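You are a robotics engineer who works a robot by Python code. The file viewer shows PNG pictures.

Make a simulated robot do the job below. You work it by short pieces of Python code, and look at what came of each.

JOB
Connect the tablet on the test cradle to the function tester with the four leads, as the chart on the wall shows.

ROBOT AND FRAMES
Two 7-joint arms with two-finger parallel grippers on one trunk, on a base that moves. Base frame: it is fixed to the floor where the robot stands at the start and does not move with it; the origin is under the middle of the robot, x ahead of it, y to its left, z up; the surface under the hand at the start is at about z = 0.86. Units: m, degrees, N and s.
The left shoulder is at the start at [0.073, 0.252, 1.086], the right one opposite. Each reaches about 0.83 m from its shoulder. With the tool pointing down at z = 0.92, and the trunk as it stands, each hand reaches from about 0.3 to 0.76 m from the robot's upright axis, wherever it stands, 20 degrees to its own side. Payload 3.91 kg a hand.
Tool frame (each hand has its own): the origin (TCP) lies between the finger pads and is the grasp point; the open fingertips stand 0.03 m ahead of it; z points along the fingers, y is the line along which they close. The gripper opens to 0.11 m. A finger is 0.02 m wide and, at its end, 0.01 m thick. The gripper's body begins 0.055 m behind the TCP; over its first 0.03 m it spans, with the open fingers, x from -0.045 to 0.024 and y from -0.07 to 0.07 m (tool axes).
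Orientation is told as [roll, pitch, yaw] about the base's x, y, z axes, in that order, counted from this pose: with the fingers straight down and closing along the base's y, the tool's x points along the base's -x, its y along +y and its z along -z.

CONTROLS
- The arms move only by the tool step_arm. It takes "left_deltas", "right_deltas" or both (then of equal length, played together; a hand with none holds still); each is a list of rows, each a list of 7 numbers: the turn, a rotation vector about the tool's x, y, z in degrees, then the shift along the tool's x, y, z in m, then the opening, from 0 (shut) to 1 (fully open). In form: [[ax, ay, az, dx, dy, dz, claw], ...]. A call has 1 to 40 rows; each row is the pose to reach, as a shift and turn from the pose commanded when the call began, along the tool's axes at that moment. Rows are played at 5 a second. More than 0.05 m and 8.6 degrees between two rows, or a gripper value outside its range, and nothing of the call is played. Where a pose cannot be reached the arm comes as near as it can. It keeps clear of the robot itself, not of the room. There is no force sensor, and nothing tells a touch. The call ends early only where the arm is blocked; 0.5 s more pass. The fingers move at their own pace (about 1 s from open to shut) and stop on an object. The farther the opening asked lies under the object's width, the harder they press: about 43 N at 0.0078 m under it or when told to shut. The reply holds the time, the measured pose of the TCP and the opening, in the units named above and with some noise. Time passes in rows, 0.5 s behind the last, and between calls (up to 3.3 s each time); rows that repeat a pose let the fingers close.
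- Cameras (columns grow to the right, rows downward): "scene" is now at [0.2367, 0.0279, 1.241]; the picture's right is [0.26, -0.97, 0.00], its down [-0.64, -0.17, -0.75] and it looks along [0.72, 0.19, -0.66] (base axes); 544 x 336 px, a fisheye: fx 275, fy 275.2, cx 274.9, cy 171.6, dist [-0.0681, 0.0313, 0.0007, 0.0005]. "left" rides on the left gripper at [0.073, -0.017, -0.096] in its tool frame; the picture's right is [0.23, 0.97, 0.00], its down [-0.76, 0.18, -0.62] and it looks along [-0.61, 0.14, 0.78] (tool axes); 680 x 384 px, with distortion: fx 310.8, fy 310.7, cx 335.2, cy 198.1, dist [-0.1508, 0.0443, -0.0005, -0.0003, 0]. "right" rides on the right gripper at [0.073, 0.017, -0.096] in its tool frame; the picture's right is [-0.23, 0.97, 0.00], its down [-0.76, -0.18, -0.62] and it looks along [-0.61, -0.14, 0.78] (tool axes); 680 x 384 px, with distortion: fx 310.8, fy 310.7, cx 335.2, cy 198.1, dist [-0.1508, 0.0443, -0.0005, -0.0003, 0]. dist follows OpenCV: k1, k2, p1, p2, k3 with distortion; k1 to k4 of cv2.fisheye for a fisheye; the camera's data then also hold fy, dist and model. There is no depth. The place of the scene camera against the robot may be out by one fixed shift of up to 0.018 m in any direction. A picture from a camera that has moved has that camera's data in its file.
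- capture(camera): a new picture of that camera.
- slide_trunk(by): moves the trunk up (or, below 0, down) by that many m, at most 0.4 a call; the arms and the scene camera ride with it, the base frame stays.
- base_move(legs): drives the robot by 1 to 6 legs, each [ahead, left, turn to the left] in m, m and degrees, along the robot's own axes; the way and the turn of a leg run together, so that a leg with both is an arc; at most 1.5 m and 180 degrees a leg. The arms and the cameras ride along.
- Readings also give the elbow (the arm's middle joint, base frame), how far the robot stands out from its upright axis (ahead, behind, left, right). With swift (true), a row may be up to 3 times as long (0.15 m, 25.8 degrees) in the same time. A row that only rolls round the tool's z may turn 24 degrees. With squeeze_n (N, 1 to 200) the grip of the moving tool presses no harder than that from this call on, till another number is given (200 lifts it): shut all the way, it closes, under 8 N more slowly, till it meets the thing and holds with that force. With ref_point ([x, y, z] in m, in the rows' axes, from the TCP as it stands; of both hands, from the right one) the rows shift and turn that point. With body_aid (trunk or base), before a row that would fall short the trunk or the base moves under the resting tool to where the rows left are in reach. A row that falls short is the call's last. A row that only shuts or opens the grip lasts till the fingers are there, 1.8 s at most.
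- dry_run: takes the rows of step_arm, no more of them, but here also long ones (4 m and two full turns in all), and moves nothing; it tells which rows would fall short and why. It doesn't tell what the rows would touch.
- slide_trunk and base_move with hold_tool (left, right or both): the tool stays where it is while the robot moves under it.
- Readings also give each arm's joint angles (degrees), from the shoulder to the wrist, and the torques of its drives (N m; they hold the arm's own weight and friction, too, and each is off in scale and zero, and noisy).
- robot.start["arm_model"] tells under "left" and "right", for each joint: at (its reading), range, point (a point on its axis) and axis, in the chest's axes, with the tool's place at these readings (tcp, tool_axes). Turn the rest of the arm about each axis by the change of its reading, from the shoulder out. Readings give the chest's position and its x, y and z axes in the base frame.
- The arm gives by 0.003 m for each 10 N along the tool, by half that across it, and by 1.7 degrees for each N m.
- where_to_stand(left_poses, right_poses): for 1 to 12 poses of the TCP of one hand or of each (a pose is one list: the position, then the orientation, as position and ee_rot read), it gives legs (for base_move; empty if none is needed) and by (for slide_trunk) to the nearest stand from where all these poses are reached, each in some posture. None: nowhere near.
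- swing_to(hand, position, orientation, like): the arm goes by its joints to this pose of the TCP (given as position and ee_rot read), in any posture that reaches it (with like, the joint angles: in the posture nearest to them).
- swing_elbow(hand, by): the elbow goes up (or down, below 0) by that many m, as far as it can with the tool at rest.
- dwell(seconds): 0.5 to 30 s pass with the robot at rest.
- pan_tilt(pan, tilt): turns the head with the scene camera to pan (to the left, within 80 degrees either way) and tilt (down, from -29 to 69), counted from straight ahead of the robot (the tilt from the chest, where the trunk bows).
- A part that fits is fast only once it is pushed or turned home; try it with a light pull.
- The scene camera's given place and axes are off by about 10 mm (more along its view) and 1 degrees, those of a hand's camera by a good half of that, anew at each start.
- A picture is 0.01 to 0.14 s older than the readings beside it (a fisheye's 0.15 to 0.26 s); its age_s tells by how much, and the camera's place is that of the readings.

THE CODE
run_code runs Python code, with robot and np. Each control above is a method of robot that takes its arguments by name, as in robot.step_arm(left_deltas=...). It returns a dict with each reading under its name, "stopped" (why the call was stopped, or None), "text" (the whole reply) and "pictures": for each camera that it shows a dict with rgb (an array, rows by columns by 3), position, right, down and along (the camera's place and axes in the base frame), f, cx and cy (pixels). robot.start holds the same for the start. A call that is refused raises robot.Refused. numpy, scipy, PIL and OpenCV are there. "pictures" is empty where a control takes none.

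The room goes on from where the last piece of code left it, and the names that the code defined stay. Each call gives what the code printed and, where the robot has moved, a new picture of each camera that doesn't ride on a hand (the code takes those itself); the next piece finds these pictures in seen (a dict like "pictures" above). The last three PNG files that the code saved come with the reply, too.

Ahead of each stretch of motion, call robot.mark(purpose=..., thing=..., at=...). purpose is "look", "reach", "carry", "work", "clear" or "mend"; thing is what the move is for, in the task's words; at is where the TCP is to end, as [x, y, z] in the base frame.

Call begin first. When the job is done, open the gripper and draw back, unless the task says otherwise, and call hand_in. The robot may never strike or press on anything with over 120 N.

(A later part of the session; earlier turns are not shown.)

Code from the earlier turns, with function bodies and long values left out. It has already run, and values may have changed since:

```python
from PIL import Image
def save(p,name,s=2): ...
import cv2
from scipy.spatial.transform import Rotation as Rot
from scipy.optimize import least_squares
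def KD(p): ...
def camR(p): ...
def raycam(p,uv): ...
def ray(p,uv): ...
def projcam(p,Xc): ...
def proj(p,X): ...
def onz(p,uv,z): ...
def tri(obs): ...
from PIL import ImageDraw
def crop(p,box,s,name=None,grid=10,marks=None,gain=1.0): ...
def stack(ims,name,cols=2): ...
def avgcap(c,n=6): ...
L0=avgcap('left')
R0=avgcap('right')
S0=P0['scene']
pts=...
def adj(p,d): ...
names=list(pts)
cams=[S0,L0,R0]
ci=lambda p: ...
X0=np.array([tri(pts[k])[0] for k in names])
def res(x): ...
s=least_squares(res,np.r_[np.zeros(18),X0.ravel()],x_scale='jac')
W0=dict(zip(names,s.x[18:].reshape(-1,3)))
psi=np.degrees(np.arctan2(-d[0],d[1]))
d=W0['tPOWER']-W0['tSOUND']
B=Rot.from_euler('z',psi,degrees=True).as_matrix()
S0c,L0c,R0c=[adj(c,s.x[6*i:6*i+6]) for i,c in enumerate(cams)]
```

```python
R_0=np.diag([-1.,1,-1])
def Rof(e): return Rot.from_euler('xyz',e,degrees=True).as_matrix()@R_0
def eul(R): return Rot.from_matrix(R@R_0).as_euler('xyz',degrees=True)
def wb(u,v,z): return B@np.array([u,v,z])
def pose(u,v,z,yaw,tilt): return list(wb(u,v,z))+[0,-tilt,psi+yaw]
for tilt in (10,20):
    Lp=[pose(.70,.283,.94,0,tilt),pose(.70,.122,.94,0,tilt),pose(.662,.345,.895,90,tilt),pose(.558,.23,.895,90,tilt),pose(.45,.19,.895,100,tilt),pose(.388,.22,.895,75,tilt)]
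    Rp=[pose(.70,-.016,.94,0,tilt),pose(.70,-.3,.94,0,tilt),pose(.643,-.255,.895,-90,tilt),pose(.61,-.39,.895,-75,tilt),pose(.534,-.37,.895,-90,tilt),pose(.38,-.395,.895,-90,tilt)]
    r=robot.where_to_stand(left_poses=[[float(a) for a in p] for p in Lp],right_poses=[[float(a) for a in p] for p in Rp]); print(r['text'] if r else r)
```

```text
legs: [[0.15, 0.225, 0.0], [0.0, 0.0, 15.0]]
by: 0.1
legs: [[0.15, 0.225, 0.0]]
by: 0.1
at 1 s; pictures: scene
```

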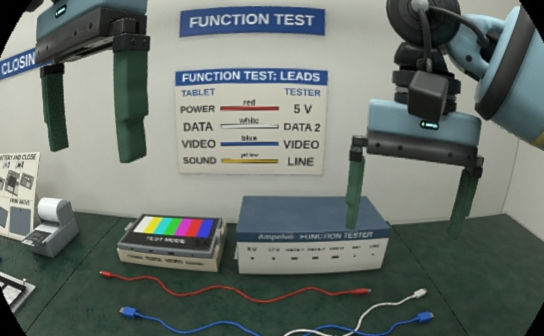

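```python
AM=robot.start['arm_model']
def rodr(a,t):
    K=np.array([[0,-a[2],a[1]],[a[2],0,-a[0]],[-a[1],a[0],0]]); return np.eye(3)+np.sin(t)*K+(1-np.cos(t))*K@K
ARM={}
for h in AM:
    m=AM[h]; ax=np.array(m['axis']); ax/=np.linalg.norm(ax,axis=1,keepdims=True)
    ARM[h]=dict(at=np.array(m['at']),rng=np.array(m['range']),pt=np.array(m['point']),ax=ax,tcp=np.array(m['tcp']),R=np.array(m['tool_axes']).T)
def fk(h,q,full=False):
    m=ARM[h]; R=np.eye(3); t=np.zeros(3); P=[];A=[]
    for i in range(7):
        P.append(R@m['pt'][i]+t); A.append(R@m['ax'][i])
        Ri=rodr(m['ax'][i],np.radians(q[i]-m['at'][i])); t=t+R@(m['pt'][i]-Ri@m['pt'][i]); R=R@Ri
    p=R@m['tcp']+t; Rt=R@m['R']
    if not full: return p,Rt
    P=np.array(P);A=np.array(A); J=np.r_[np.cross(A,p-P).T,A.T]
    return p,Rt,J,P
st=robot.start
Cp=np.array(st['chest position']); CR=np.array(st['chest axes']).T
p,R=fk('left',st['left_joint angles']); print(Cp+CR@p, eul(CR@R))
def ik(h,pc,Rc,q0,it=60):
    q=np.array(q0,float); rng=ARM[h]['rng']; lo=rng[:,0]+2;hi=rng[:,1]-2
    for _ in range(it):
        p,R,J,P=fk(h,q,True); e=np.r_[pc-p,0.2*Rot.from_matrix(Rc@R.T).as_rotvec()]
        if np.linalg.norm(e)<1e-4: break
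        J=J.copy(); J[3:]*=0.2; free=np.ones(7)
        for _2 in range(3):
            Jf=J*free; dq=np.degrees(Jf.T@np.linalg.solve(Jf@Jf.T+1e-4*np.eye(6),e))
            bad=((q<=lo)&(dq<0))|((q>=hi)&(dq>0))
            if not bad.any(): break
            free[bad]=0
        dq*=min(1,15/max(1e-9,abs(dq).max())); q=np.clip(q+dq,lo,hi)
    return q,np.linalg.norm(e)
rs=np.random.RandomState(0)
def reach(h,ps,stand,n=12):
    Rb=Rot.from_euler('z',stand[2],degrees=True).as_matrix(); tb=np.array([stand[0],stand[1],0])
    pc=CR.T@(Rb.T@(np.array(ps[:3])-tb)-Cp); Rc=CR.T@Rb.T@Rof(ps[3:])
    q,e=ik(h,pc,Rc,st[h+'_joint angles']); out=[(e,q)]
    if e>1e-3:
        for _ in range(n):
            rng=ARM[h]['rng']; q,e=ik(h,pc,Rc,rs.uniform(rng[:,0],rng[:,1])); out.append((e,q))
            if e<1e-3: break
    e,q=min(out,key=lambda x:x[0]); return round(e,4),len(out),q.round(0)
for tilt in (10,25):
  for du in (0,0.06):
    stand=list(wb(du,0,0)[:2])+[psi]
    Lp=[pose(.70,.283,.94,0,tilt),pose(.70,.122,.94,0,tilt),pose(.662,.345,.895,90,tilt),pose(.558,.23,.895,90,tilt),pose(.45,.19,.895,100,tilt),pose(.388,.22,.895,75,tilt)]
    Rp=[pose(.70,-.016,.94,0,tilt),pose(.70,-.3,.94,0,tilt),pose(.643,-.255,.895,-90,tilt),pose(.61,-.39,.895,-75,tilt),pose(.534,-.37,.895,-90,tilt),pose(.38,-.395,.895,-90,tilt)]
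    print('tilt',tilt,'du',du)
    for p in Lp: print(' L',reach('left',p,stand))
    for p in Rp: print(' R',reach('right',p,stand))
```

```text
[0.3609 0.2378 1.2637] [-0.0432 -0.1134  0.0443]
tilt 10 du 0
 L (np.float64(0.0), 5, array([146., -13., 145.,  54.,  43.,  62., 158.]))
 L (np.float64(0.0001), 2, array([ 142.,    3., -137.,   48.,  -48.,   67., -149.]))
 L (np.float64(0.0), 3, array([109., -19.,  64.,  56., -76., -96.,  56.]))
 L (np.float64(0.0), 1, array([-45., 145.,  69.,  92.,  96., -85., 144.]))
 L (np.float64(0.0), 4, array([104.,  38., -71., 115., -99., 113.,  -7.]))
 L (np.float64(0.0), 1, array([-17., 145.,  41., 132.,  99., -62., 156.]))
 R (np.float64(0.0001), 1, array([ 125.,  -12.,  -90.,   20.,  -93.,   85., -148.]))
 R (np.float64(0.0001), 1, array([ 124.,   30.,  -87.,   54.,  -94.,   86., -157.]))
 R (np.float64(0.0), 1, array([ 126.,   28., -100.,   65.,  -91.,   91.,  -53.]))
 R (np.float64(0.0), 1, array([125.,  48., -97.,  77., -96.,  89., -76.]))
 R (np.float64(0.0), 1, array([ 127.,   56., -100.,   97.,  -94.,   92.,  -50.]))
 R (np.float64(0.0), 1, array([ 129.,   80., -100.,  130.,  -96.,   96.,  -41.]))
tilt 10 du 0.06
 L (np.float64(0.0001), 1, array([-34., 145.,  54.,  78., 109., -67.,  35.]))
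 L (np.float64(0.0), 5, array([ 100.,   11.,  -44.,   72., -134.,  112., -140.]))
 L (np.float64(0.0001), 1, array([-33., 145.,  43.,  79., 110., -71., 122.]))
 L (np.float64(0.0), 1, array([-30., 145.,  51., 107., 103., -73., 152.]))
 L (np.float64(0.0001), 5, array([116.,  43., -85., 128., -91., 103.,   4.]))
 L (np.float64(0.008), 13, array([101.,  49., -70., 142., -95., 113., -15.]))
 R (np.float64(0.0), 1, array([ 126.,    5.,  -91.,   60.,  -94.,   86., -125.]))
 R (np.float64(0.0), 1, array([ 123.,   42.,  -87.,   77.,  -95.,   87., -145.]))
 R (np.float64(0.0001), 1, array([ 127.,   37., -101.,   85.,  -91.,   91.,  -42.]))
 R (np.float64(0.0), 1, array([126.,  57., -97.,  94., -97.,  90., -68.]))
 R (np.float64(0.0), 1, array([ 128.,   64., -100.,  111.,  -95.,   93.,  -43.]))
 R (np.float64(0.0), 1, array([ 130.,   89., -100.,  141.,  -97.,   97.,  -39.]))
tilt 25 du 0
 L (np.float64(0.0), 1, array([-40., 145.,  61.,  74.,  95., -58.,  39.]))
 L (np.float64(0.0), 2, array([  99.,    9.,  -43.,   68., -146.,   98., -145.]))
 L (np.float64(0.0), 6, array([ 112.,   28.,  -75.,   58.,   55., -106.,  114.]))
 L (np.float64(0.0001), 7, array([ 116.,   31.,  -86.,   90., -108.,  112.,  -34.]))
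 L (np.float64(0.0227), 13, array([ -63.,  145.,   92.,  110.,   85., -113.,  170.]))
 L (np.float64(0.0), 1, array([-34., 145.,  59., 132.,  89., -89., 167.]))
 R (np.float64(0.0), 1, array([ 125.,    3.,  -93.,   55., -105.,   75., -126.]))
 R (np.float64(0.0), 1, array([ 122.,   40.,  -88.,   73., -104.,   73., -145.]))
 R (np.float64(0.0), 1, array([ 127.,   22., -106.,   64.,  -98.,   97.,  -49.]))
 R (np.float64(0.0), 1, array([ 127.,   46., -103.,   83., -108.,   92.,  -67.]))
 R (np.float64(0.0), 1, array([ 130.,   51., -106.,   99., -102.,   99.,  -43.]))
 R (np.float64(0.0), 1, array([ 133.,   73., -107.,  132., -104.,  105.,  -32.]))
tilt 25 du 0.06
 L (np.float64(0.0), 1, array([-25., 143.,  41.,  92.,  99., -47.,  49.]))
 L (np.float64(0.0), 3, array([ 136.,   25., -107.,   87.,   81.,  -68.,   65.]))
 L (np.float64(0.0), 1, array([-42., 145.,  58.,  80.,  89., -88., 131.]))
 L (np.float64(0.0), 1, array([ -50.,  145.,   75.,  105.,   86., -102.,  158.]))
 L (np.float64(0.0), 5, array([120.,  35., -93., 123., -88., 112.,   9.]))
 L (np.float64(0.0157), 13, array([ -62.,  136.,   89.,  142.,   84., -113.,  170.]))
 R (np.float64(0.0), 1, array([ 127.,   10.,  -95.,   76., -106.,   78., -112.]))
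 R (np.float64(0.0), 1, array([ 123.,   49.,  -88.,   91., -106.,   75., -136.]))
 R (np.float64(0.0), 1, array([ 129.,   30., -106.,   84.,  -97.,   99.,  -38.]))
 R (np.float64(0.0), 1, array([ 128.,   54., -104.,   99., -108.,   95.,  -60.]))
 R (np.float64(0.0), 1, array([ 131.,   58., -107.,  113., -102.,  101.,  -36.]))
 R (np.float64(0.0073), 13, array([ 103.,   80.,  -75.,  142.,   75., -113.,  150.]))
at 1 s; pictures: none, as the robot has not moved
```

```python
robot.mark(purpose="look",thing="chair and floor beside the base",at=[0.4991,-0.0308,1.1686])
r=robot.pan_tilt(pan=55,tilt=55)
S2=avgcap('scene',3); save(S2,'scene.png',3); print(S2['position'],S2['along'])
```

```text
[0.184  0.0746 1.2176] [ 0.3281  0.4696 -0.8196]
at 3 s; pictures: scene, scene.png
```

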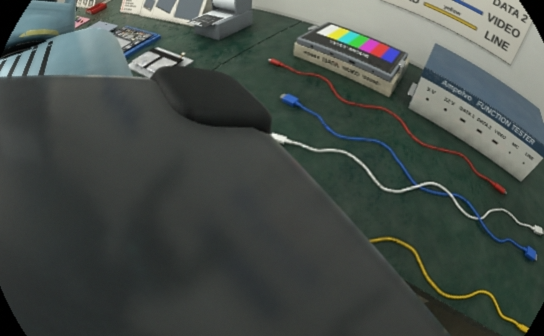

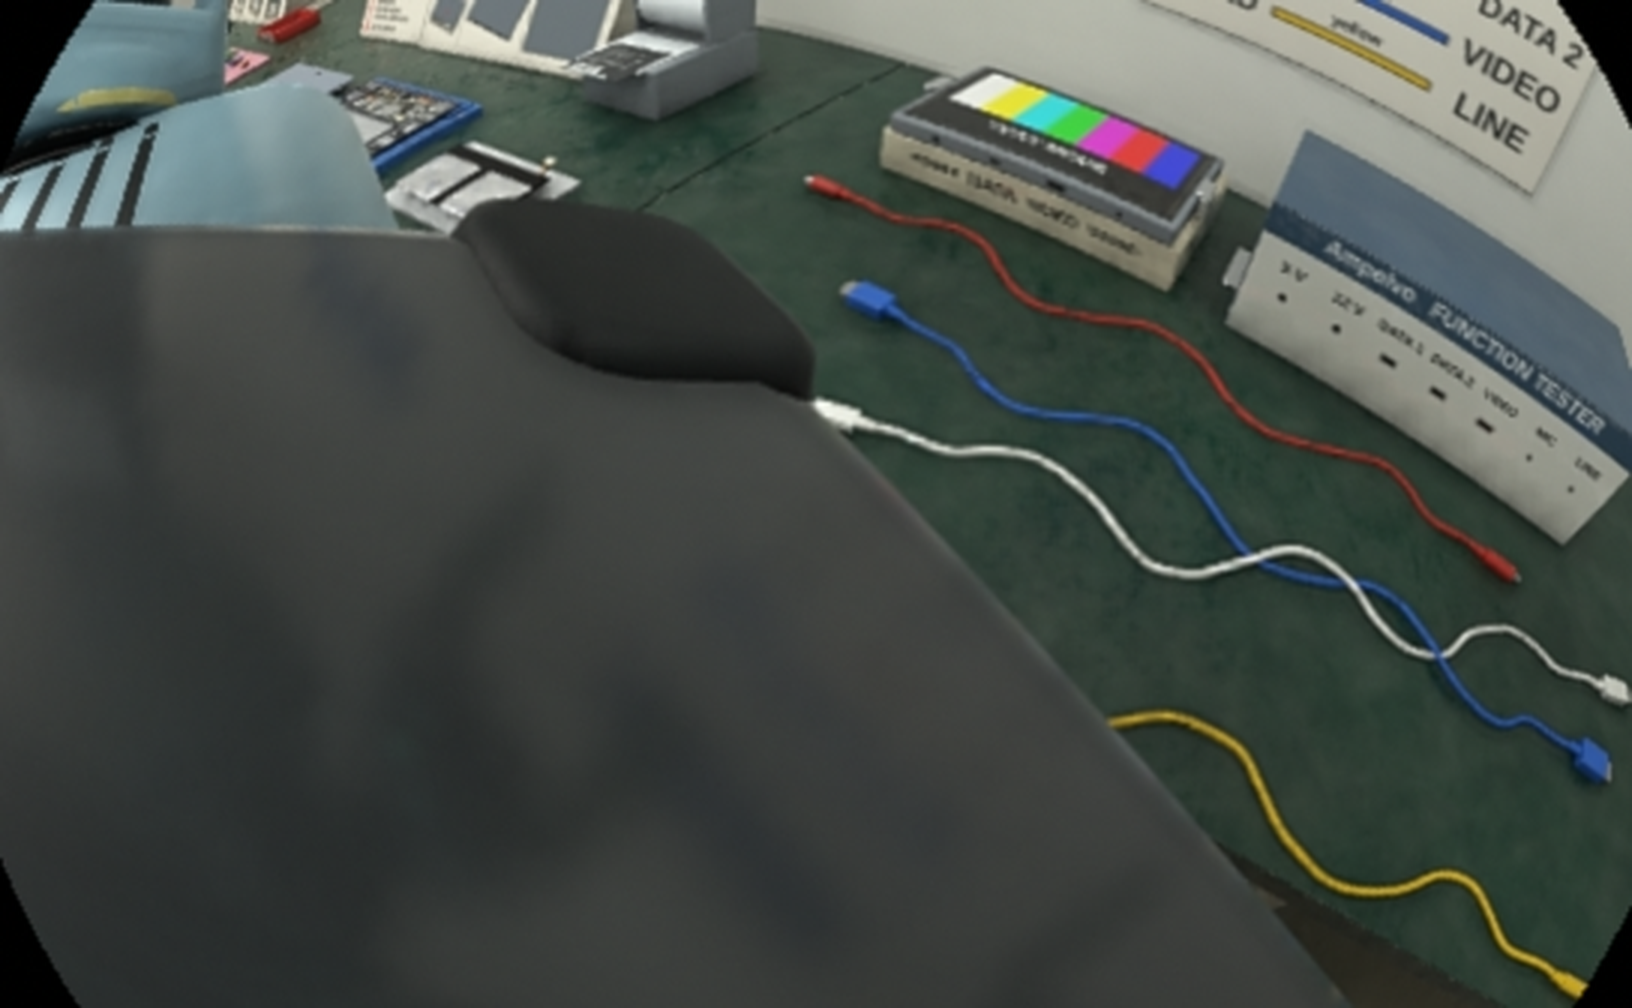

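```python
robot.mark(purpose="reach",thing="red lead (square up to the bench)",at=[0.52,0.145,1.169])
r=robot.base_move(legs=[[0.04,0.0,19.6]])
print(r['text'])
r=robot.pan_tilt(pan=0,tilt=42)
print(r['text'])
def snap(c,n=5):
    rs_=[robot.capture(camera=c) for _ in range(n)]
    qs=[x['pictures'][c] for x in rs_]
    q=dict(qs[-1]); q['rgb']=np.round(np.mean([x['rgb'] for x in qs],0)).astype(np.uint8); q['rgbf']=np.mean([x['rgb'] for x in qs],0).astype(np.float32)
    for k in ['position','right','down','along']: q[k]=np.mean([x[k] for x in qs],0)
    q['hand']=c
    if c!='scene':
        q['tp']=np.mean([x[c+'_position'] for x in rs_],0); q['te']=np.array([x[c+'_ee_rot'] for x in rs_]); q['gap']=np.mean([x[c+'_finger_gap'] for x in rs_])
        q['tR']=Rot.from_matrix([Rof(e) for e in q['te']]).mean().as_matrix()
        q['tps']=np.array([x[c+'_position'] for x in rs_]); q['cps']=np.array([x['position'] for x in qs]); q['cas']=np.array([x['along'] for x in qs])
    return q
L1=snap('left');R1=snap('right');S3=snap('scene')
print(L1['tps'],L1['te'],L1['cps'],L1['cas'])
save(L1,'left.png');save(R1,'right.png')
```

```text
time: 4.5
left_position: [0.2989, 0.3514, 1.263]
left_ee_rot: [0.1, 0.0, 19.7]
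left_finger_gap: 0.11
left_joint angles: [16.4, 140.8, 56.3, 97.5, 145.4, -105.6, 48.6]
left_joint torques: [8.43, 4.43, 5.28, -5.06, -0.06, -0.09, 0.06]
left_elbow: [0.0356, 0.4781, 1.3488]
right_position: [0.5177, 0.1465, 1.1694]
right_ee_rot: [0.1, 0.0, 19.5]
right_finger_gap: 0.11
right_joint angles: [146.1, 10.4, -78.1, 72.9, -69.5, 111.9, -110.8]
right_joint torques: [17.91, 1.84, 6.49, -1.25, 0.25, -0.08, -0.04]
right_elbow: [0.4833, -0.1347, 1.2359]
trunk travel left (down, up): [-0.35, 0.164]
robot x, y, heading: [0.0389, 0.009, 19.6]
stands out: [0.545, 0.306, 0.523, 0.356]
chest position: [0.0904, 0.0277, 1.0957]
chest axes: [[0.8094, 0.2889, -0.5113], [-0.3363, 0.9418, -0.0002], [0.4815, 0.1721, 0.8594]]
head pan, tilt: [55.1, 55.1]
time: 6.3
left_position: [0.2987, 0.3512, 1.2632]
left_ee_rot: [0.1, -0.1, 19.7]
left_finger_gap: 0.11
left_joint angles: [16.4, 140.8, 56.3, 97.5, 145.4, -105.6, 48.6]
left_joint torques: [8.62, 3.82, 5.34, -5.09, -0.08, -0.08, 0.06]
left_elbow: [0.0356, 0.4781, 1.3488]
right_position: [0.5175, 0.1464, 1.1695]
right_ee_rot: [0.1, 0.0, 19.5]
right_finger_gap: 0.11
right_joint angles: [146.1, 10.4, -78.1, 72.9, -69.5, 111.9, -110.8]
right_joint torques: [18.74, 1.77, 6.41, -1.35, 0.2, -0.07, 0.02]
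right_elbow: [0.4833, -0.1347, 1.2359]
trunk travel left (down, up): [-0.35, 0.164]
robot x, y, heading: [0.0389, 0.009, 19.6]
stands out: [0.545, 0.306, 0.523, 0.356]
chest position: [0.0904, 0.0275, 1.0957]
chest axes: [[0.8093, 0.2893, -0.5112], [-0.3366, 0.9417, 0.0], [0.4813, 0.172, 0.8595]]
head pan, tilt: [0.1, 42.1]
Traceback (most recent call last):
  File "code10", line 18, in <module>
    L1=snap('left');R1=snap('right');S3=snap('scene')
  File "code10", line 14, in snap
    q['tp']=np.mean([x[c+'_position'] for x in rs_],0); q['te']=np.array([x[c+'_ee_rot'] for x in rs_]); q['gap']=np.mean([x[c+'_finger_gap'] for x in rs_])
                     ~^^^^^^^^^^^^^^^
KeyError: 'left_position'
at 6 s; pictures: scene
```

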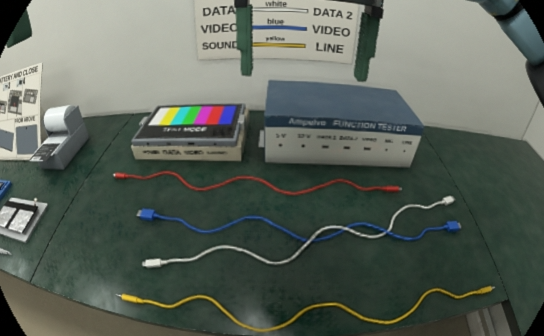

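```python
last=r
x=robot.capture(camera='left'); print(x.keys(), x['text'])
for _ in range(4):
    q=robot.capture(camera='left')['pictures']['left']; print(q['position'],q['right'],q['along'])
for h,P in (('left',L0),('right',R0)):
    Rt=Rof(st[h+'_ee_rot']); print(h,Rt.T@(P['position']-np.array(st[h+'_position'])),(Rt.T@camR(P)).T)
for h in ('left','right'):
    P=avgcap(h,4); Rt=Rof(last[h+'_ee_rot']); print(h,Rt.T@(P['position']-np.array(last[h+'_position'])),(Rt.T@camR(P)).T)
print([m for m in dir(robot) if not m.startswith('_')])
```

```text
dict_keys(['stopped', 'text', 'taken', 'pictures']) taken
[0.2352 0.3131 1.359 ] [-0.5434  0.8395 -0.0005] [ 0.5241  0.3387 -0.7814]
[0.2352 0.3131 1.359 ] [-0.5434  0.8395 -0.0005] [ 0.5241  0.3387 -0.7814]
[0.2352 0.3131 1.359 ] [-0.5434  0.8395 -0.0005] [ 0.5241  0.3387 -0.7814]
[0.2352 0.3131 1.359 ] [-0.5434  0.8395 -0.0005] [ 0.5241  0.3387 -0.7814]
left [ 0.0735 -0.0159 -0.0951] [[ 0.2284  0.9736  0.0018]
 [-0.7629  0.1801 -0.621 ]
 [-0.6049  0.1405  0.7838]]
right [ 0.0747  0.0177 -0.0952] [[-0.2279  0.9737  0.    ]
 [-0.7614 -0.1782 -0.6233]
 [-0.6069 -0.142   0.782 ]]
left [ 0.0725 -0.0143 -0.096 ] [[ 0.2286  0.9735  0.0018]
 [-0.7617  0.18   -0.6224]
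 [-0.6062  0.1409  0.7827]]
right [ 0.074   0.0162 -0.0949] [[-0.2257  0.9742  0.0007]
 [-0.7617 -0.1761 -0.6235]
 [-0.6073 -0.1412  0.7818]]
['Refused', 'start']
at 6 s; pictures: none, as the robot has not moved
```

```python
MP={'left':np.array([0.073,-0.017,-0.096]),'right':np.array([0.073,0.017,-0.096])}
def mkM(sg):
    al=np.array([-0.6066,sg*0.1420,0.7822]); al/=np.linalg.norm(al)
    rt=np.array([al[1],-al[0],0]); rt/=np.linalg.norm(rt); return np.stack([rt,np.cross(al,rt),al],1)
MR={'left':mkM(1),'right':mkM(-1)}
print(MR['left'].T,MR['right'].T)
def toolpose(q):
    h=q['hand']; Rt=camR(q)@MR[h].T; return q['position']-Rt@MP[h],Rt
def snap(c,n=5):
    qs=[robot.capture(camera=c)['pictures'][c] for _ in range(n)]
    q=dict(qs[-1]); q['rgbf']=np.mean([x['rgb'] for x in qs],0).astype(np.float32); q['rgb']=np.round(q['rgbf']).astype(np.uint8)
    for k in ['position','right','down','along']: q[k]=np.mean([x[k] for x in qs],0)
    q['hand']=c
    if c!='scene': q['tp'],q['tR']=toolpose(q)
    return q
L1=snap('left');R1=snap('right');S3=snap('scene')
for q in (L1,R1): print(q['tp'],eul(q['tR']),q['tp']@B)
save(L1,'left.png');save(R1,'right.png')
Cp=np.array(last['chest position']); CR=np.array(last['chest axes']).T
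def ikw(h,ps,q0): return ik(h,CR.T@(np.array(ps[:3])-Cp),CR.T@Rof(ps[3:]),q0,200)
q0=np.array(last['left_joint angles'])
for tgt in [pose(.52,.28,1.15,30,10),pose(.5,.28,1.2,20,10),pose(.56,.3,1.1,40,10)]:
  for seed in ([130,30,-90,80,-90,95,-100],[130,30,-90,80,90,-95,80]):
    q,e=ikw('left',tgt,seed); print(q.round(0),e)
    path=[]
    for t in np.linspace(0,1,9):
        p,R,J,P=fk('left',q0+(q-q0)*t,True); path.append(np.r_[(Cp+CR@p)@B,(Cp+CR@P[3])@B])
    print(np.array(path).round(2).T)
```

```text
[[ 0.2279  0.9737  0.    ]
 [-0.7616  0.1783 -0.623 ]
 [-0.6066  0.142   0.7822]] [[-0.2279  0.9737  0.    ]
 [-0.7616 -0.1783 -0.623 ]
 [-0.6066 -0.142   0.7822]]
[0.2983 0.3538 1.2631] [-0.0131 -0.0786 19.7389] [0.3989 0.2346 1.2631]
[0.5169 0.1454 1.1684] [ 0.0543 -0.0265 19.6308] [ 0.5358 -0.0345  1.1684]
[149.  49. -83. 100. -76. 113. -97.] 6.548600388444422e-05
[[0.4  0.49 0.51 0.5  0.49 0.5  0.5  0.5  0.52]
 [0.23 0.36 0.5  0.57 0.53 0.41 0.28 0.23 0.28]
 [1.26 1.32 1.4  1.44 1.43 1.38 1.28 1.17 1.15]
 [0.19 0.12 0.08 0.08 0.11 0.17 0.23 0.29 0.32]
 [0.44 0.49 0.54 0.57 0.58 0.58 0.56 0.53 0.48]
 [1.35 1.31 1.25 1.18 1.12 1.09 1.09 1.13 1.2 ]]
[ 149.   49.  -83.  100.  104. -113.   83.] 6.626927780333794e-05
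[[0.4  0.38 0.36 0.36 0.39 0.43 0.48 0.51 0.52]
 [0.23 0.35 0.44 0.49 0.49 0.46 0.4  0.33 0.28]
 [1.26 1.28 1.25 1.2  1.15 1.11 1.11 1.12 1.15]
 [0.19 0.12 0.08 0.08 0.11 0.17 0.23 0.29 0.32]
 [0.44 0.49 0.54 0.57 0.58 0.58 0.56 0.53 0.48]
 [1.35 1.31 1.25 1.18 1.12 1.09 1.09 1.13 1.2 ]]
[ 160.   48.  -89.   97.  -69.  113. -108.] 3.66437988316255e-05
[[0.4  0.48 0.5  0.48 0.48 0.49 0.49 0.49 0.5 ]
 [0.23 0.37 0.51 0.58 0.55 0.43 0.29 0.23 0.28]
 [1.26 1.33 1.41 1.45 1.45 1.41 1.33 1.22 1.2 ]
 [0.19 0.12 0.08 0.07 0.11 0.17 0.24 0.28 0.3 ]
 [0.44 0.49 0.54 0.57 0.58 0.58 0.56 0.52 0.48]
 [1.35 1.31 1.25 1.18 1.12 1.09 1.11 1.16 1.24]]
[ 160.   49.  -89.   97.  111. -113.   72.] 3.676391364676708e-05
[[0.4  0.38 0.35 0.35 0.38 0.43 0.47 0.49 0.5 ]
 [0.23 0.35 0.44 0.49 0.49 0.45 0.39 0.33 0.28]
 [1.26 1.28 1.26 1.21 1.16 1.14 1.14 1.17 1.2 ]
 [0.19 0.12 0.08 0.07 0.11 0.17 0.24 0.28 0.3 ]
 [0.44 0.49 0.54 0.57 0.58 0.58 0.56 0.52 0.48]
 [1.35 1.31 1.25 1.18 1.12 1.1  1.11 1.16 1.24]]
[143.  49. -85.  97. -83. 109. -93.] 4.78869927023854e-07
[[0.4  0.49 0.52 0.51 0.52 0.54 0.55 0.55 0.56]
 [0.23 0.37 0.52 0.59 0.56 0.44 0.3  0.25 0.3 ]
 [1.26 1.32 1.39 1.42 1.4  1.34 1.24 1.13 1.1 ]
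 [0.19 0.13 0.09 0.08 0.11 0.17 0.23 0.29 0.33]
 [0.44 0.49 0.54 0.57 0.58 0.58 0.56 0.53 0.48]
 [1.35 1.31 1.25 1.18 1.12 1.09 1.08 1.12 1.18]]
[ 143.   49.  -85.   97.   97. -109.   87.] 4.801659761875759e-07
[[0.4  0.39 0.37 0.38 0.4  0.45 0.5  0.54 0.56]
 [0.23 0.35 0.44 0.5  0.51 0.47 0.41 0.35 0.3 ]
 [1.26 1.27 1.24 1.19 1.12 1.08 1.07 1.07 1.1 ]
 [0.19 0.13 0.09 0.08 0.11 0.17 0.23 0.29 0.33]
 [0.44 0.49 0.54 0.57 0.58 0.58 0.56 0.53 0.48]
 [1.35 1.31 1.25 1.18 1.12 1.09 1.08 1.12 1.18]]
at 6 s; pictures: left.png, right.png
```

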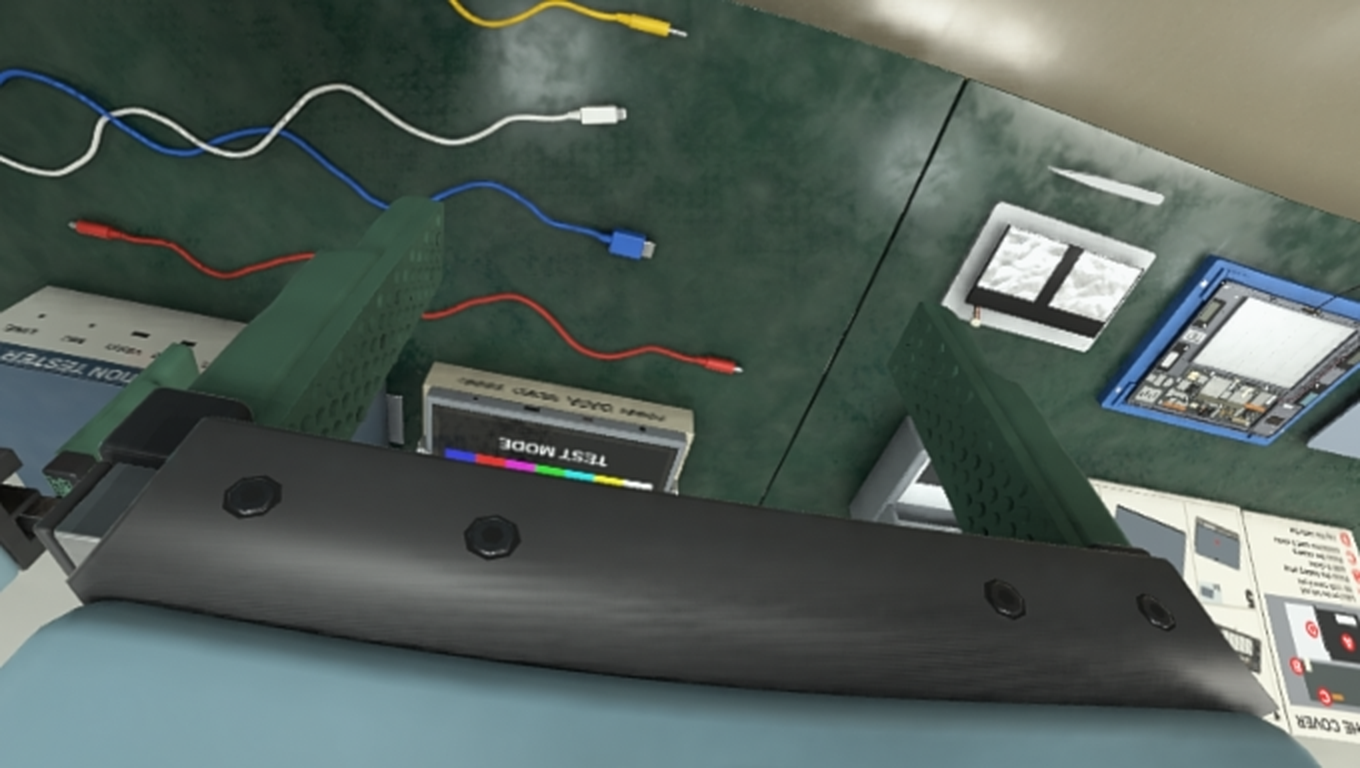

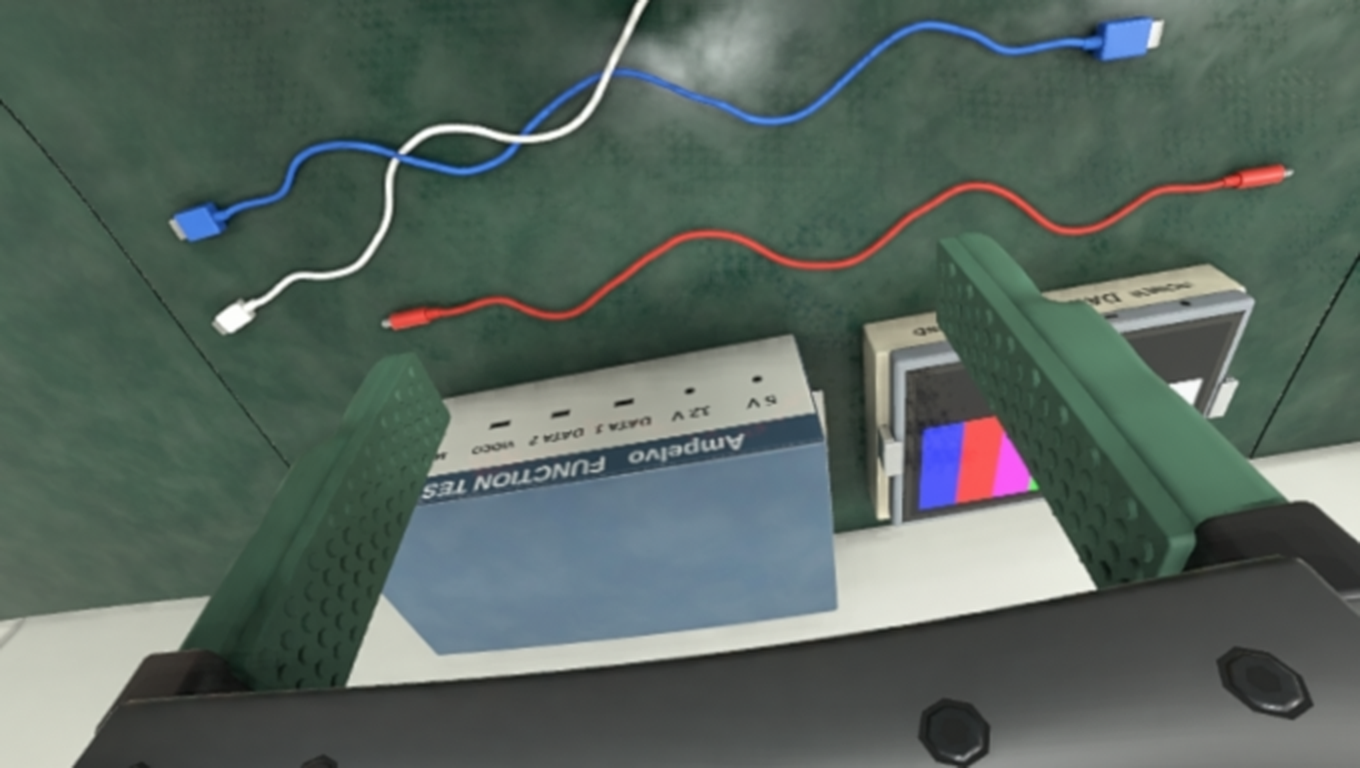

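```python
tgt=pose(.58,.29,1.05,20,10)
q,e=ikw('left',tgt,[130,35,-90,80,-90,95,-110]); print(q.round(0),e)
robot.mark(purpose="reach",thing="red lead, tablet plug",at=[float(a) for a in wb(.662,.345,.895)])
try:
    r=robot.swing_to(hand='left',position=[float(a) for a in tgt[:3]],orientation=[float(a) for a in tgt[3:]],like=[float(a) for a in q]); print(r['text']); last=r
    L2=snap('left'); save(L2,'left.png'); print(L2['tp'],np.array(tgt[:3]),eul(L2['tR']))
except robot.Refused as ex: print('refused',ex)
```

```text
[ 137.   50.  -86.   98.  -86.  101. -112.] 1.2633450968383341e-05
time: 12.9
left_position: [0.4501, 0.4664, 1.0497]
left_ee_rot: [0.1, -10.0, 39.4]
left_finger_gap: 0.11
left_joint angles: [136.2, 50.2, -84.1, 97.9, -87.1, 102.3, -112.6]
left_joint torques: [16.14, -2.81, 8.48, -0.97, -0.29, -0.03, 0.1]
left_elbow: [0.1577, 0.5716, 1.1413]
right_position: [0.5176, 0.1464, 1.1694]
right_ee_rot: [0.1, 0.0, 19.5]
right_finger_gap: 0.11
right_joint angles: [146.7, 10.2, -77.9, 72.3, -69.4, 112.4, -110.9]
right_joint torques: [18.31, 2.21, 6.47, -0.84, 0.15, -0.04, 0.01]
right_elbow: [0.4859, -0.1336, 1.231]
trunk travel left (down, up): [-0.35, 0.164]
robot x, y, heading: [0.0389, 0.009, 19.6]
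stands out: [0.58, 0.307, 0.559, 0.355]
chest position: [0.0928, 0.0261, 1.0916]
chest axes: [[0.8071, 0.2885, -0.5152], [-0.3366, 0.9417, 0.0], [0.4851, 0.1734, 0.8571]]
head pan, tilt: [0.1, 42.1]
[0.4496 0.4679 1.0499] [0.4508 0.4661 1.05  ] [ 0.0549 -9.9191 39.4377]
at 13 s; pictures: scene, left.png
```

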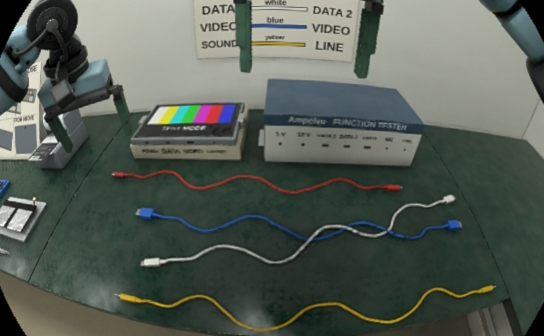

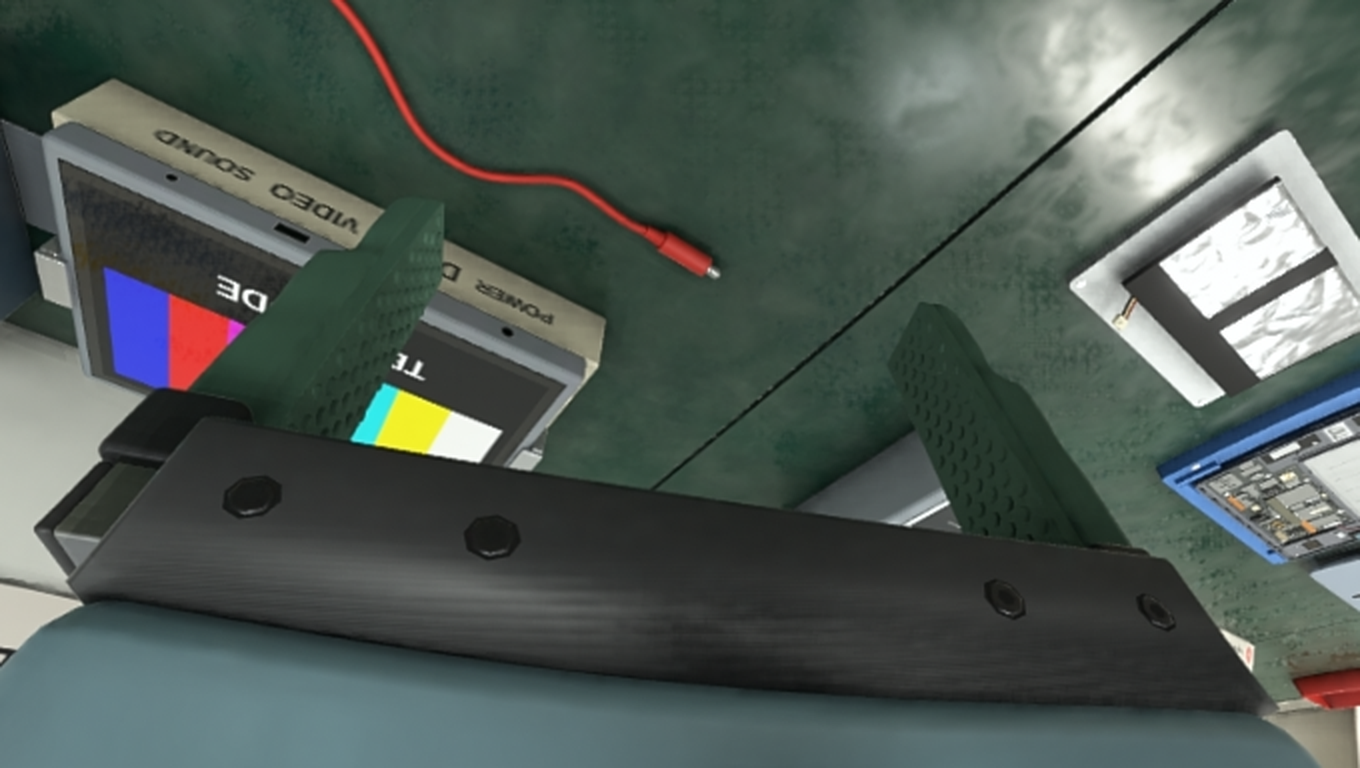

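```python
from scipy.interpolate import PchipInterpolator
def Rb(yaw,tilt=10,roll=0): return Rof([roll,-tilt,psi+yaw])
def getpose(h):
    q=robot.capture(camera=h)['pictures'][h]; q['hand']=h; return toolpose(q)
def bpose(h):
    p,R=getpose(h); e=eul(R); return np.r_[p@B,e[2]-psi,-e[1],e[0]]   # u,v,z,yaw,tilt,roll
GAP={'left':0.11,'right':0.11}
def rows_for(h,start,wps,n,ease=True):
    # wps: list of (u,v,z,yaw,tilt,roll,gap)
    K=np.array([list(start)+[GAP[h]]]+[list(w) for w in wps],float)
    seg=np.maximum(np.maximum(np.linalg.norm(np.diff(K[:,:3],axis=0),axis=1),np.linalg.norm(np.diff(K[:,3:6],axis=0),axis=1)*0.005),1e-4)
    s=np.r_[0,np.cumsum(seg)]; f=PchipInterpolator(s,K,axis=0)
    t=np.arange(1,n+1)/n
    if ease: t=t-0.6*np.sin(2*np.pi*t)/(2*np.pi)
    p0=wb(*start[:3]);R0_=Rb(*start[3:6]); rows=[]
    for k in f(t*s[-1]):
        rows.append([float(a) for a in np.r_[Rot.from_matrix(R0_.T@Rb(*k[3:6])).as_rotvec(degrees=True),R0_.T@(wb(*k[:3])-p0),np.clip(k[6]/0.11,0,1)]])
    return rows,s[-1]
LOG=[]
def brief(r):
    print('t',r['time'],'stopped',r['stopped'])
    for h in('left','right'): print(' ',h,bpose(h),'gap',r[h+'_finger_gap'],'q',np.round(r[h+'_joint angles']).astype(int).tolist(),'tau',r[h+'_joint torques'])
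def go(left=None,right=None,step=0.025,nmin=2,dry=False,start=None,show=True,**kw):
    global last
    W={h:w for h,w in(('left',left),('right',right)) if w is not None}
    S={h:(start[h] if start and h in start else bpose(h)) for h in W}
    n=max([nmin]+[int(np.ceil(rows_for(h,S[h],W[h],2)[1]/step)) for h in W]); n=min(n,40)
    a={h+'_deltas':rows_for(h,S[h],W[h],n)[0] for h in W}
    d=robot.dry_run(**a)
    if dry or 'short' in d['text'].replace('no row would fall short','').replace('none would fall short',''):
        print('DRY',n,d['text'])
        if dry: return d
    r=robot.step_arm(**a,**kw); last=r; LOG.append(r)
    for h in W: GAP[h]=W[h][-1][6]
    if show: brief(r)
    return r
print(bpose('left'),bpose('right'))
d=go(left=[(.625,.31,.99,52,10,0,.09)],right=[(.58,-.13,1.05,-18,10,0,.11)],dry=True); print(d.keys())
```

```text
[ 0.5795  0.292   1.0499 20.043   9.9191  0.0549] [ 0.5359 -0.0345  1.1684  0.2465  0.0201  0.0465]
DRY 7 every row is in reach
dict_keys(['stopped', 'text', 'every row is in reach', 'pictures'])
at 13 s; pictures: scene
```

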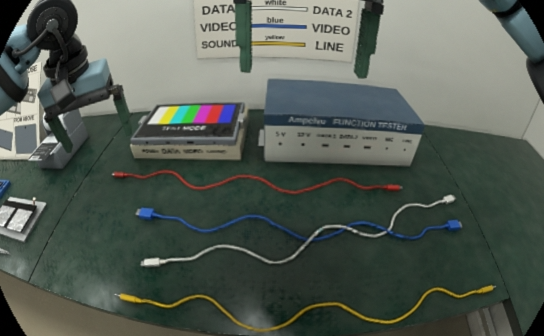

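```python
def go(left=None,right=None,step=0.025,nmin=2,dry=False,start=None,show=True,**kw):
    global last
    W={h:w for h,w in(('left',left),('right',right)) if w is not None}
    S={h:(start[h] if start and h in start else bpose(h)) for h in W}
    n=max([nmin]+[int(np.ceil(rows_for(h,S[h],W[h],2)[1]/step)) for h in W]); n=min(n,40)
    a={h+'_deltas':rows_for(h,S[h],W[h],n)[0] for h in W}
    d=robot.dry_run(**a)
    if dry: print('DRY',n,d['text']); return d
    if 'every row is in reach' not in d['text']: raise RuntimeError(d['text'])
    r=robot.step_arm(**a,**kw); last=r; LOG.append(r)
    for h in W: GAP[h]=W[h][-1][6]
    if show: brief(r)
    return r
robot.mark(purpose="reach",thing="red lead, both plugs",at=[float(a) for a in wb(.643,-.255,.895)])
go(left=[(.625,.31,.99,52,10,0,.09)],right=[(.58,-.13,1.05,-18,10,0,.11)])
L3=snap('left');R2=snap('right');save(L3,'left.png');save(R2,'right.png')
```

```text
t 14.8 stopped None
  left [ 0.6252  0.3096  0.9898 51.807   9.9987  0.0487] gap 0.0897 q [130, 46, -88, 87, -94, 100, -88] tau [17.69, -1.35, 8.79, -0.58, -0.32, -0.17, 0.02]
  right [  0.5785  -0.1306   1.0502 -18.1252   9.9619   0.2756] gap 0.11 q [142, 28, -92, 94, -81, 95, -96] tau [18.71, -0.23, 7.66, -1.38, 0.08, 0.01, 0.02]
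at 15 s; pictures: scene, left.png, right.png
```

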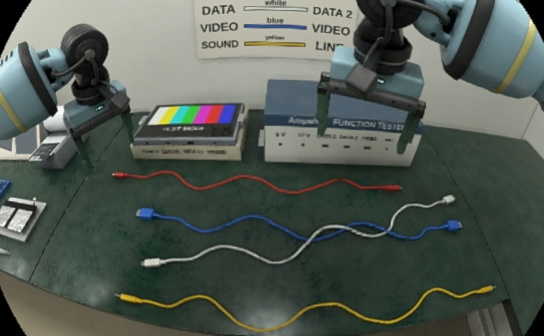

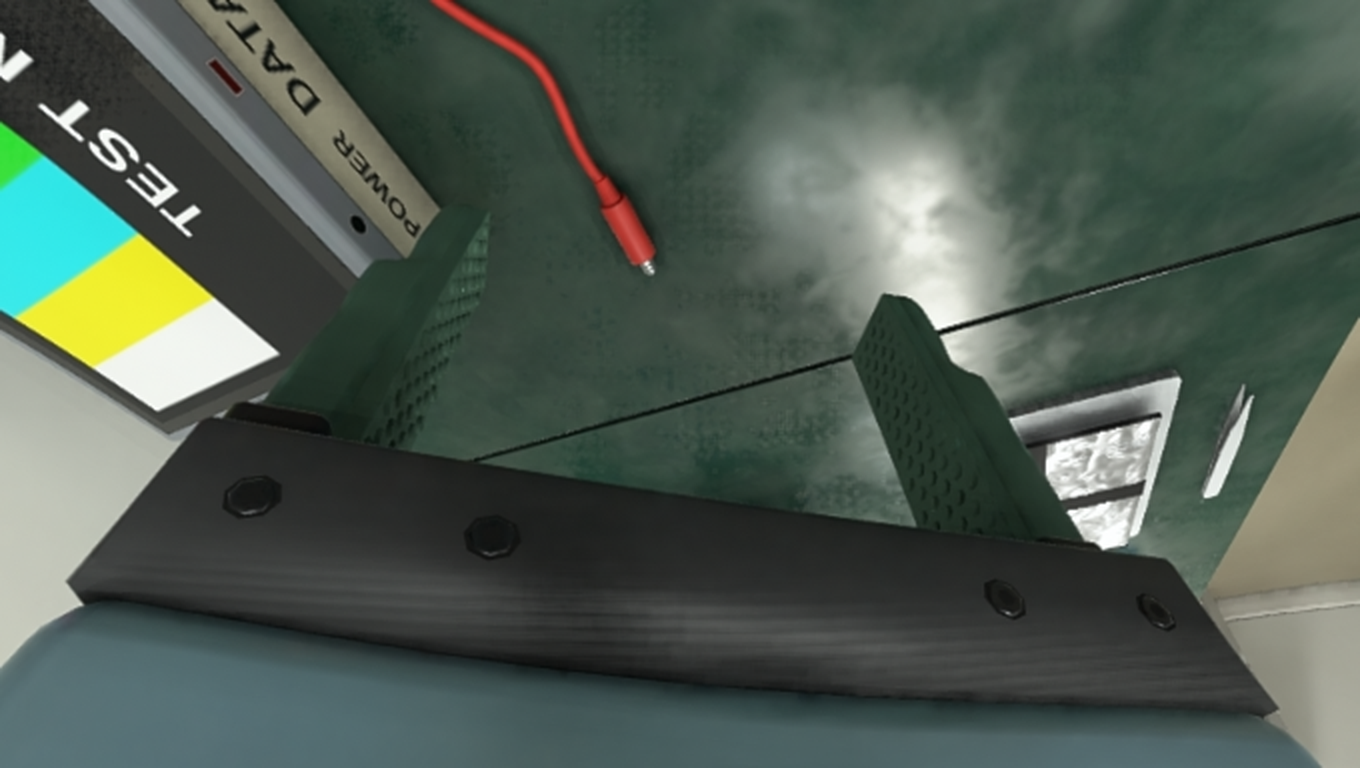

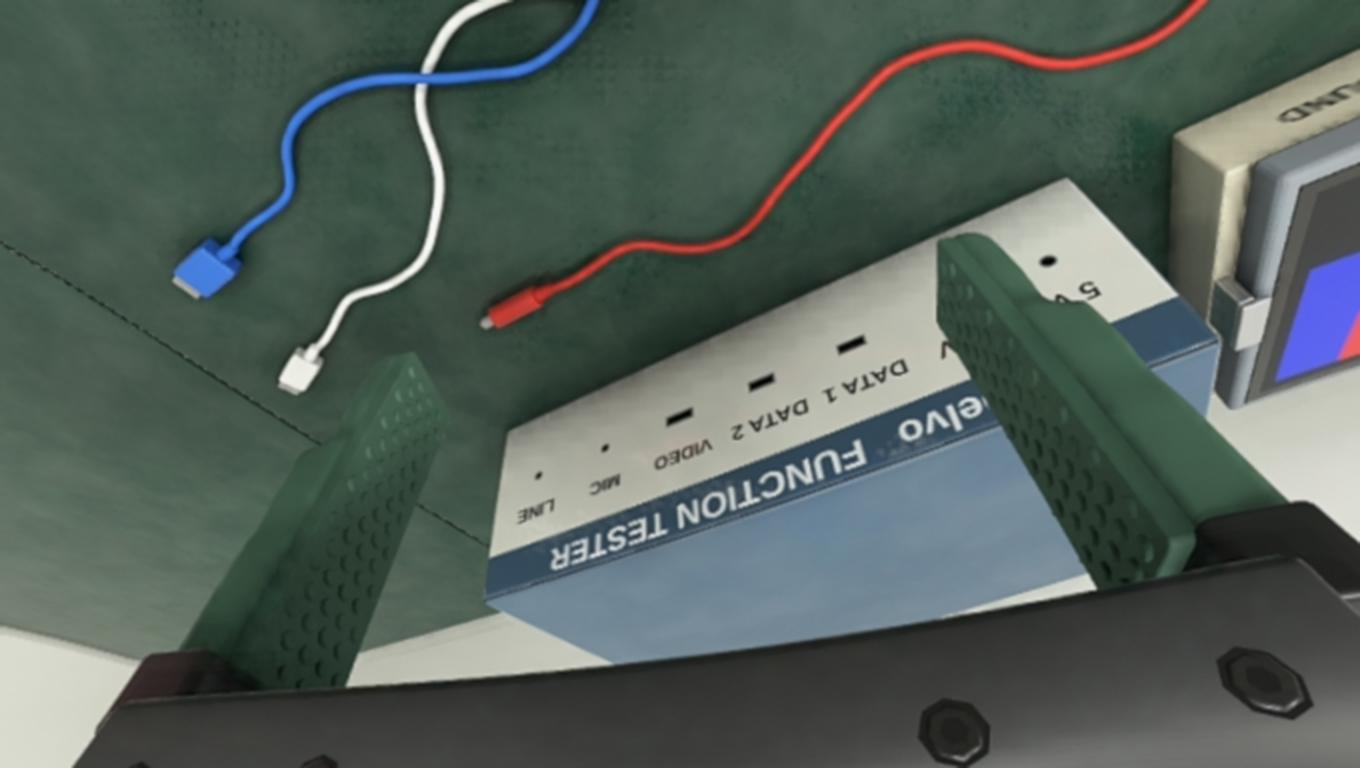

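```python
for q,h in((L0,'left'),(R0,'right')):
    q['hand']=h; q['tp'],q['tR']=toolpose(q); q['rgbf']=q['rgb'].astype(np.float32)
CAL={'left':s.x[6:12].copy(),'right':s.x[12:18].copy(),'scene':s.x[0:6].copy()}
def cal(q,C=None):
    # calibrated camera in the bench frame
    c=adj(q,(C or CAL)[q['hand']]); 
    for k in['position','right','down','along']: c[k]=c[k]@B
    return c
def ortho(c,o,a1,a2,W,H,res,src='rgbf'):
    xs,ys=np.meshgrid(np.arange(W),np.arange(H))
    X=np.array(o)+res*(xs[...,None]*np.array(a1)+ys[...,None]*np.array(a2))
    Xc=(X.reshape(-1,3)-c['position'])@camR(c); uv=projcam(c,Xc).astype(np.float32)
    bad=(Xc[:,2]<0.02)|(np.hypot(Xc[:,0],Xc[:,1])>1.9*Xc[:,2]); uv[bad]=-100
    uv=uv.reshape(H,W,2)
    return cv2.remap(c[src],uv[...,0],uv[...,1],cv2.INTER_CUBIC),uv
def top(q,u,v,z,half,res=0.0002,tick=0.01,gain=1.):
    n=int(2*half/res); im,_=ortho(cal(q),(u+half,v+half,z),(0,-1,0),(-1,0,0),n,n,res)
    im=Image.fromarray((255*(np.clip(im,0,255)/255)**(1/gain)).astype(np.uint8)); d=ImageDraw.Draw(im)
    for a in np.arange(np.ceil((v-half)/tick),(v+half)/tick)*tick:
        x=(v+half-a)/res; d.text((x-10,2),'%d'%round(a*1000),fill=(255,255,0))
        for b in np.arange(np.ceil((u-half)/tick),(u+half)/tick)*tick:
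            y=(u+half-b)/res; d.point([(x,y),(x+1,y),(x-1,y),(x,y+1),(x,y-1)],fill=(0,255,255))
    for b in np.arange(np.ceil((u-half)/tick),(u+half)/tick)*tick: d.text((2,(u+half-b)/res-5),'%d'%round(b*1000),fill=(255,255,0))
    return im
stack([top(q,.66,.345,.868,.04) for q in(L1,L2,L3,R1)]+[top(q,.643,-.26,.868,.04) for q in(R0,R1,R2,L1)],'a.png',4)
def hp(im,s1=1.5,s2=12):
    g=np.log(np.clip(im,1,255).mean(2)+5); return cv2.GaussianBlur(g,(0,0),s1)-cv2.GaussianBlur(g,(0,0),s2)
ims=[]
for q in(R0,R1,R2,L1,L2,L3):
    o=(.75,0.0,.863) if q['hand']=='right' else (.75,.55,.863)
    im,_=ortho(cal(q),o,(0,-1,0),(-1,0,0),500,400,0.001); ims.append(Image.fromarray(np.clip(128+hp(im)*1200,0,255).astype(np.uint8)))
stack(ims,'b.png',3)
```

```text
at 15 s; pictures: a.png, b.png
```

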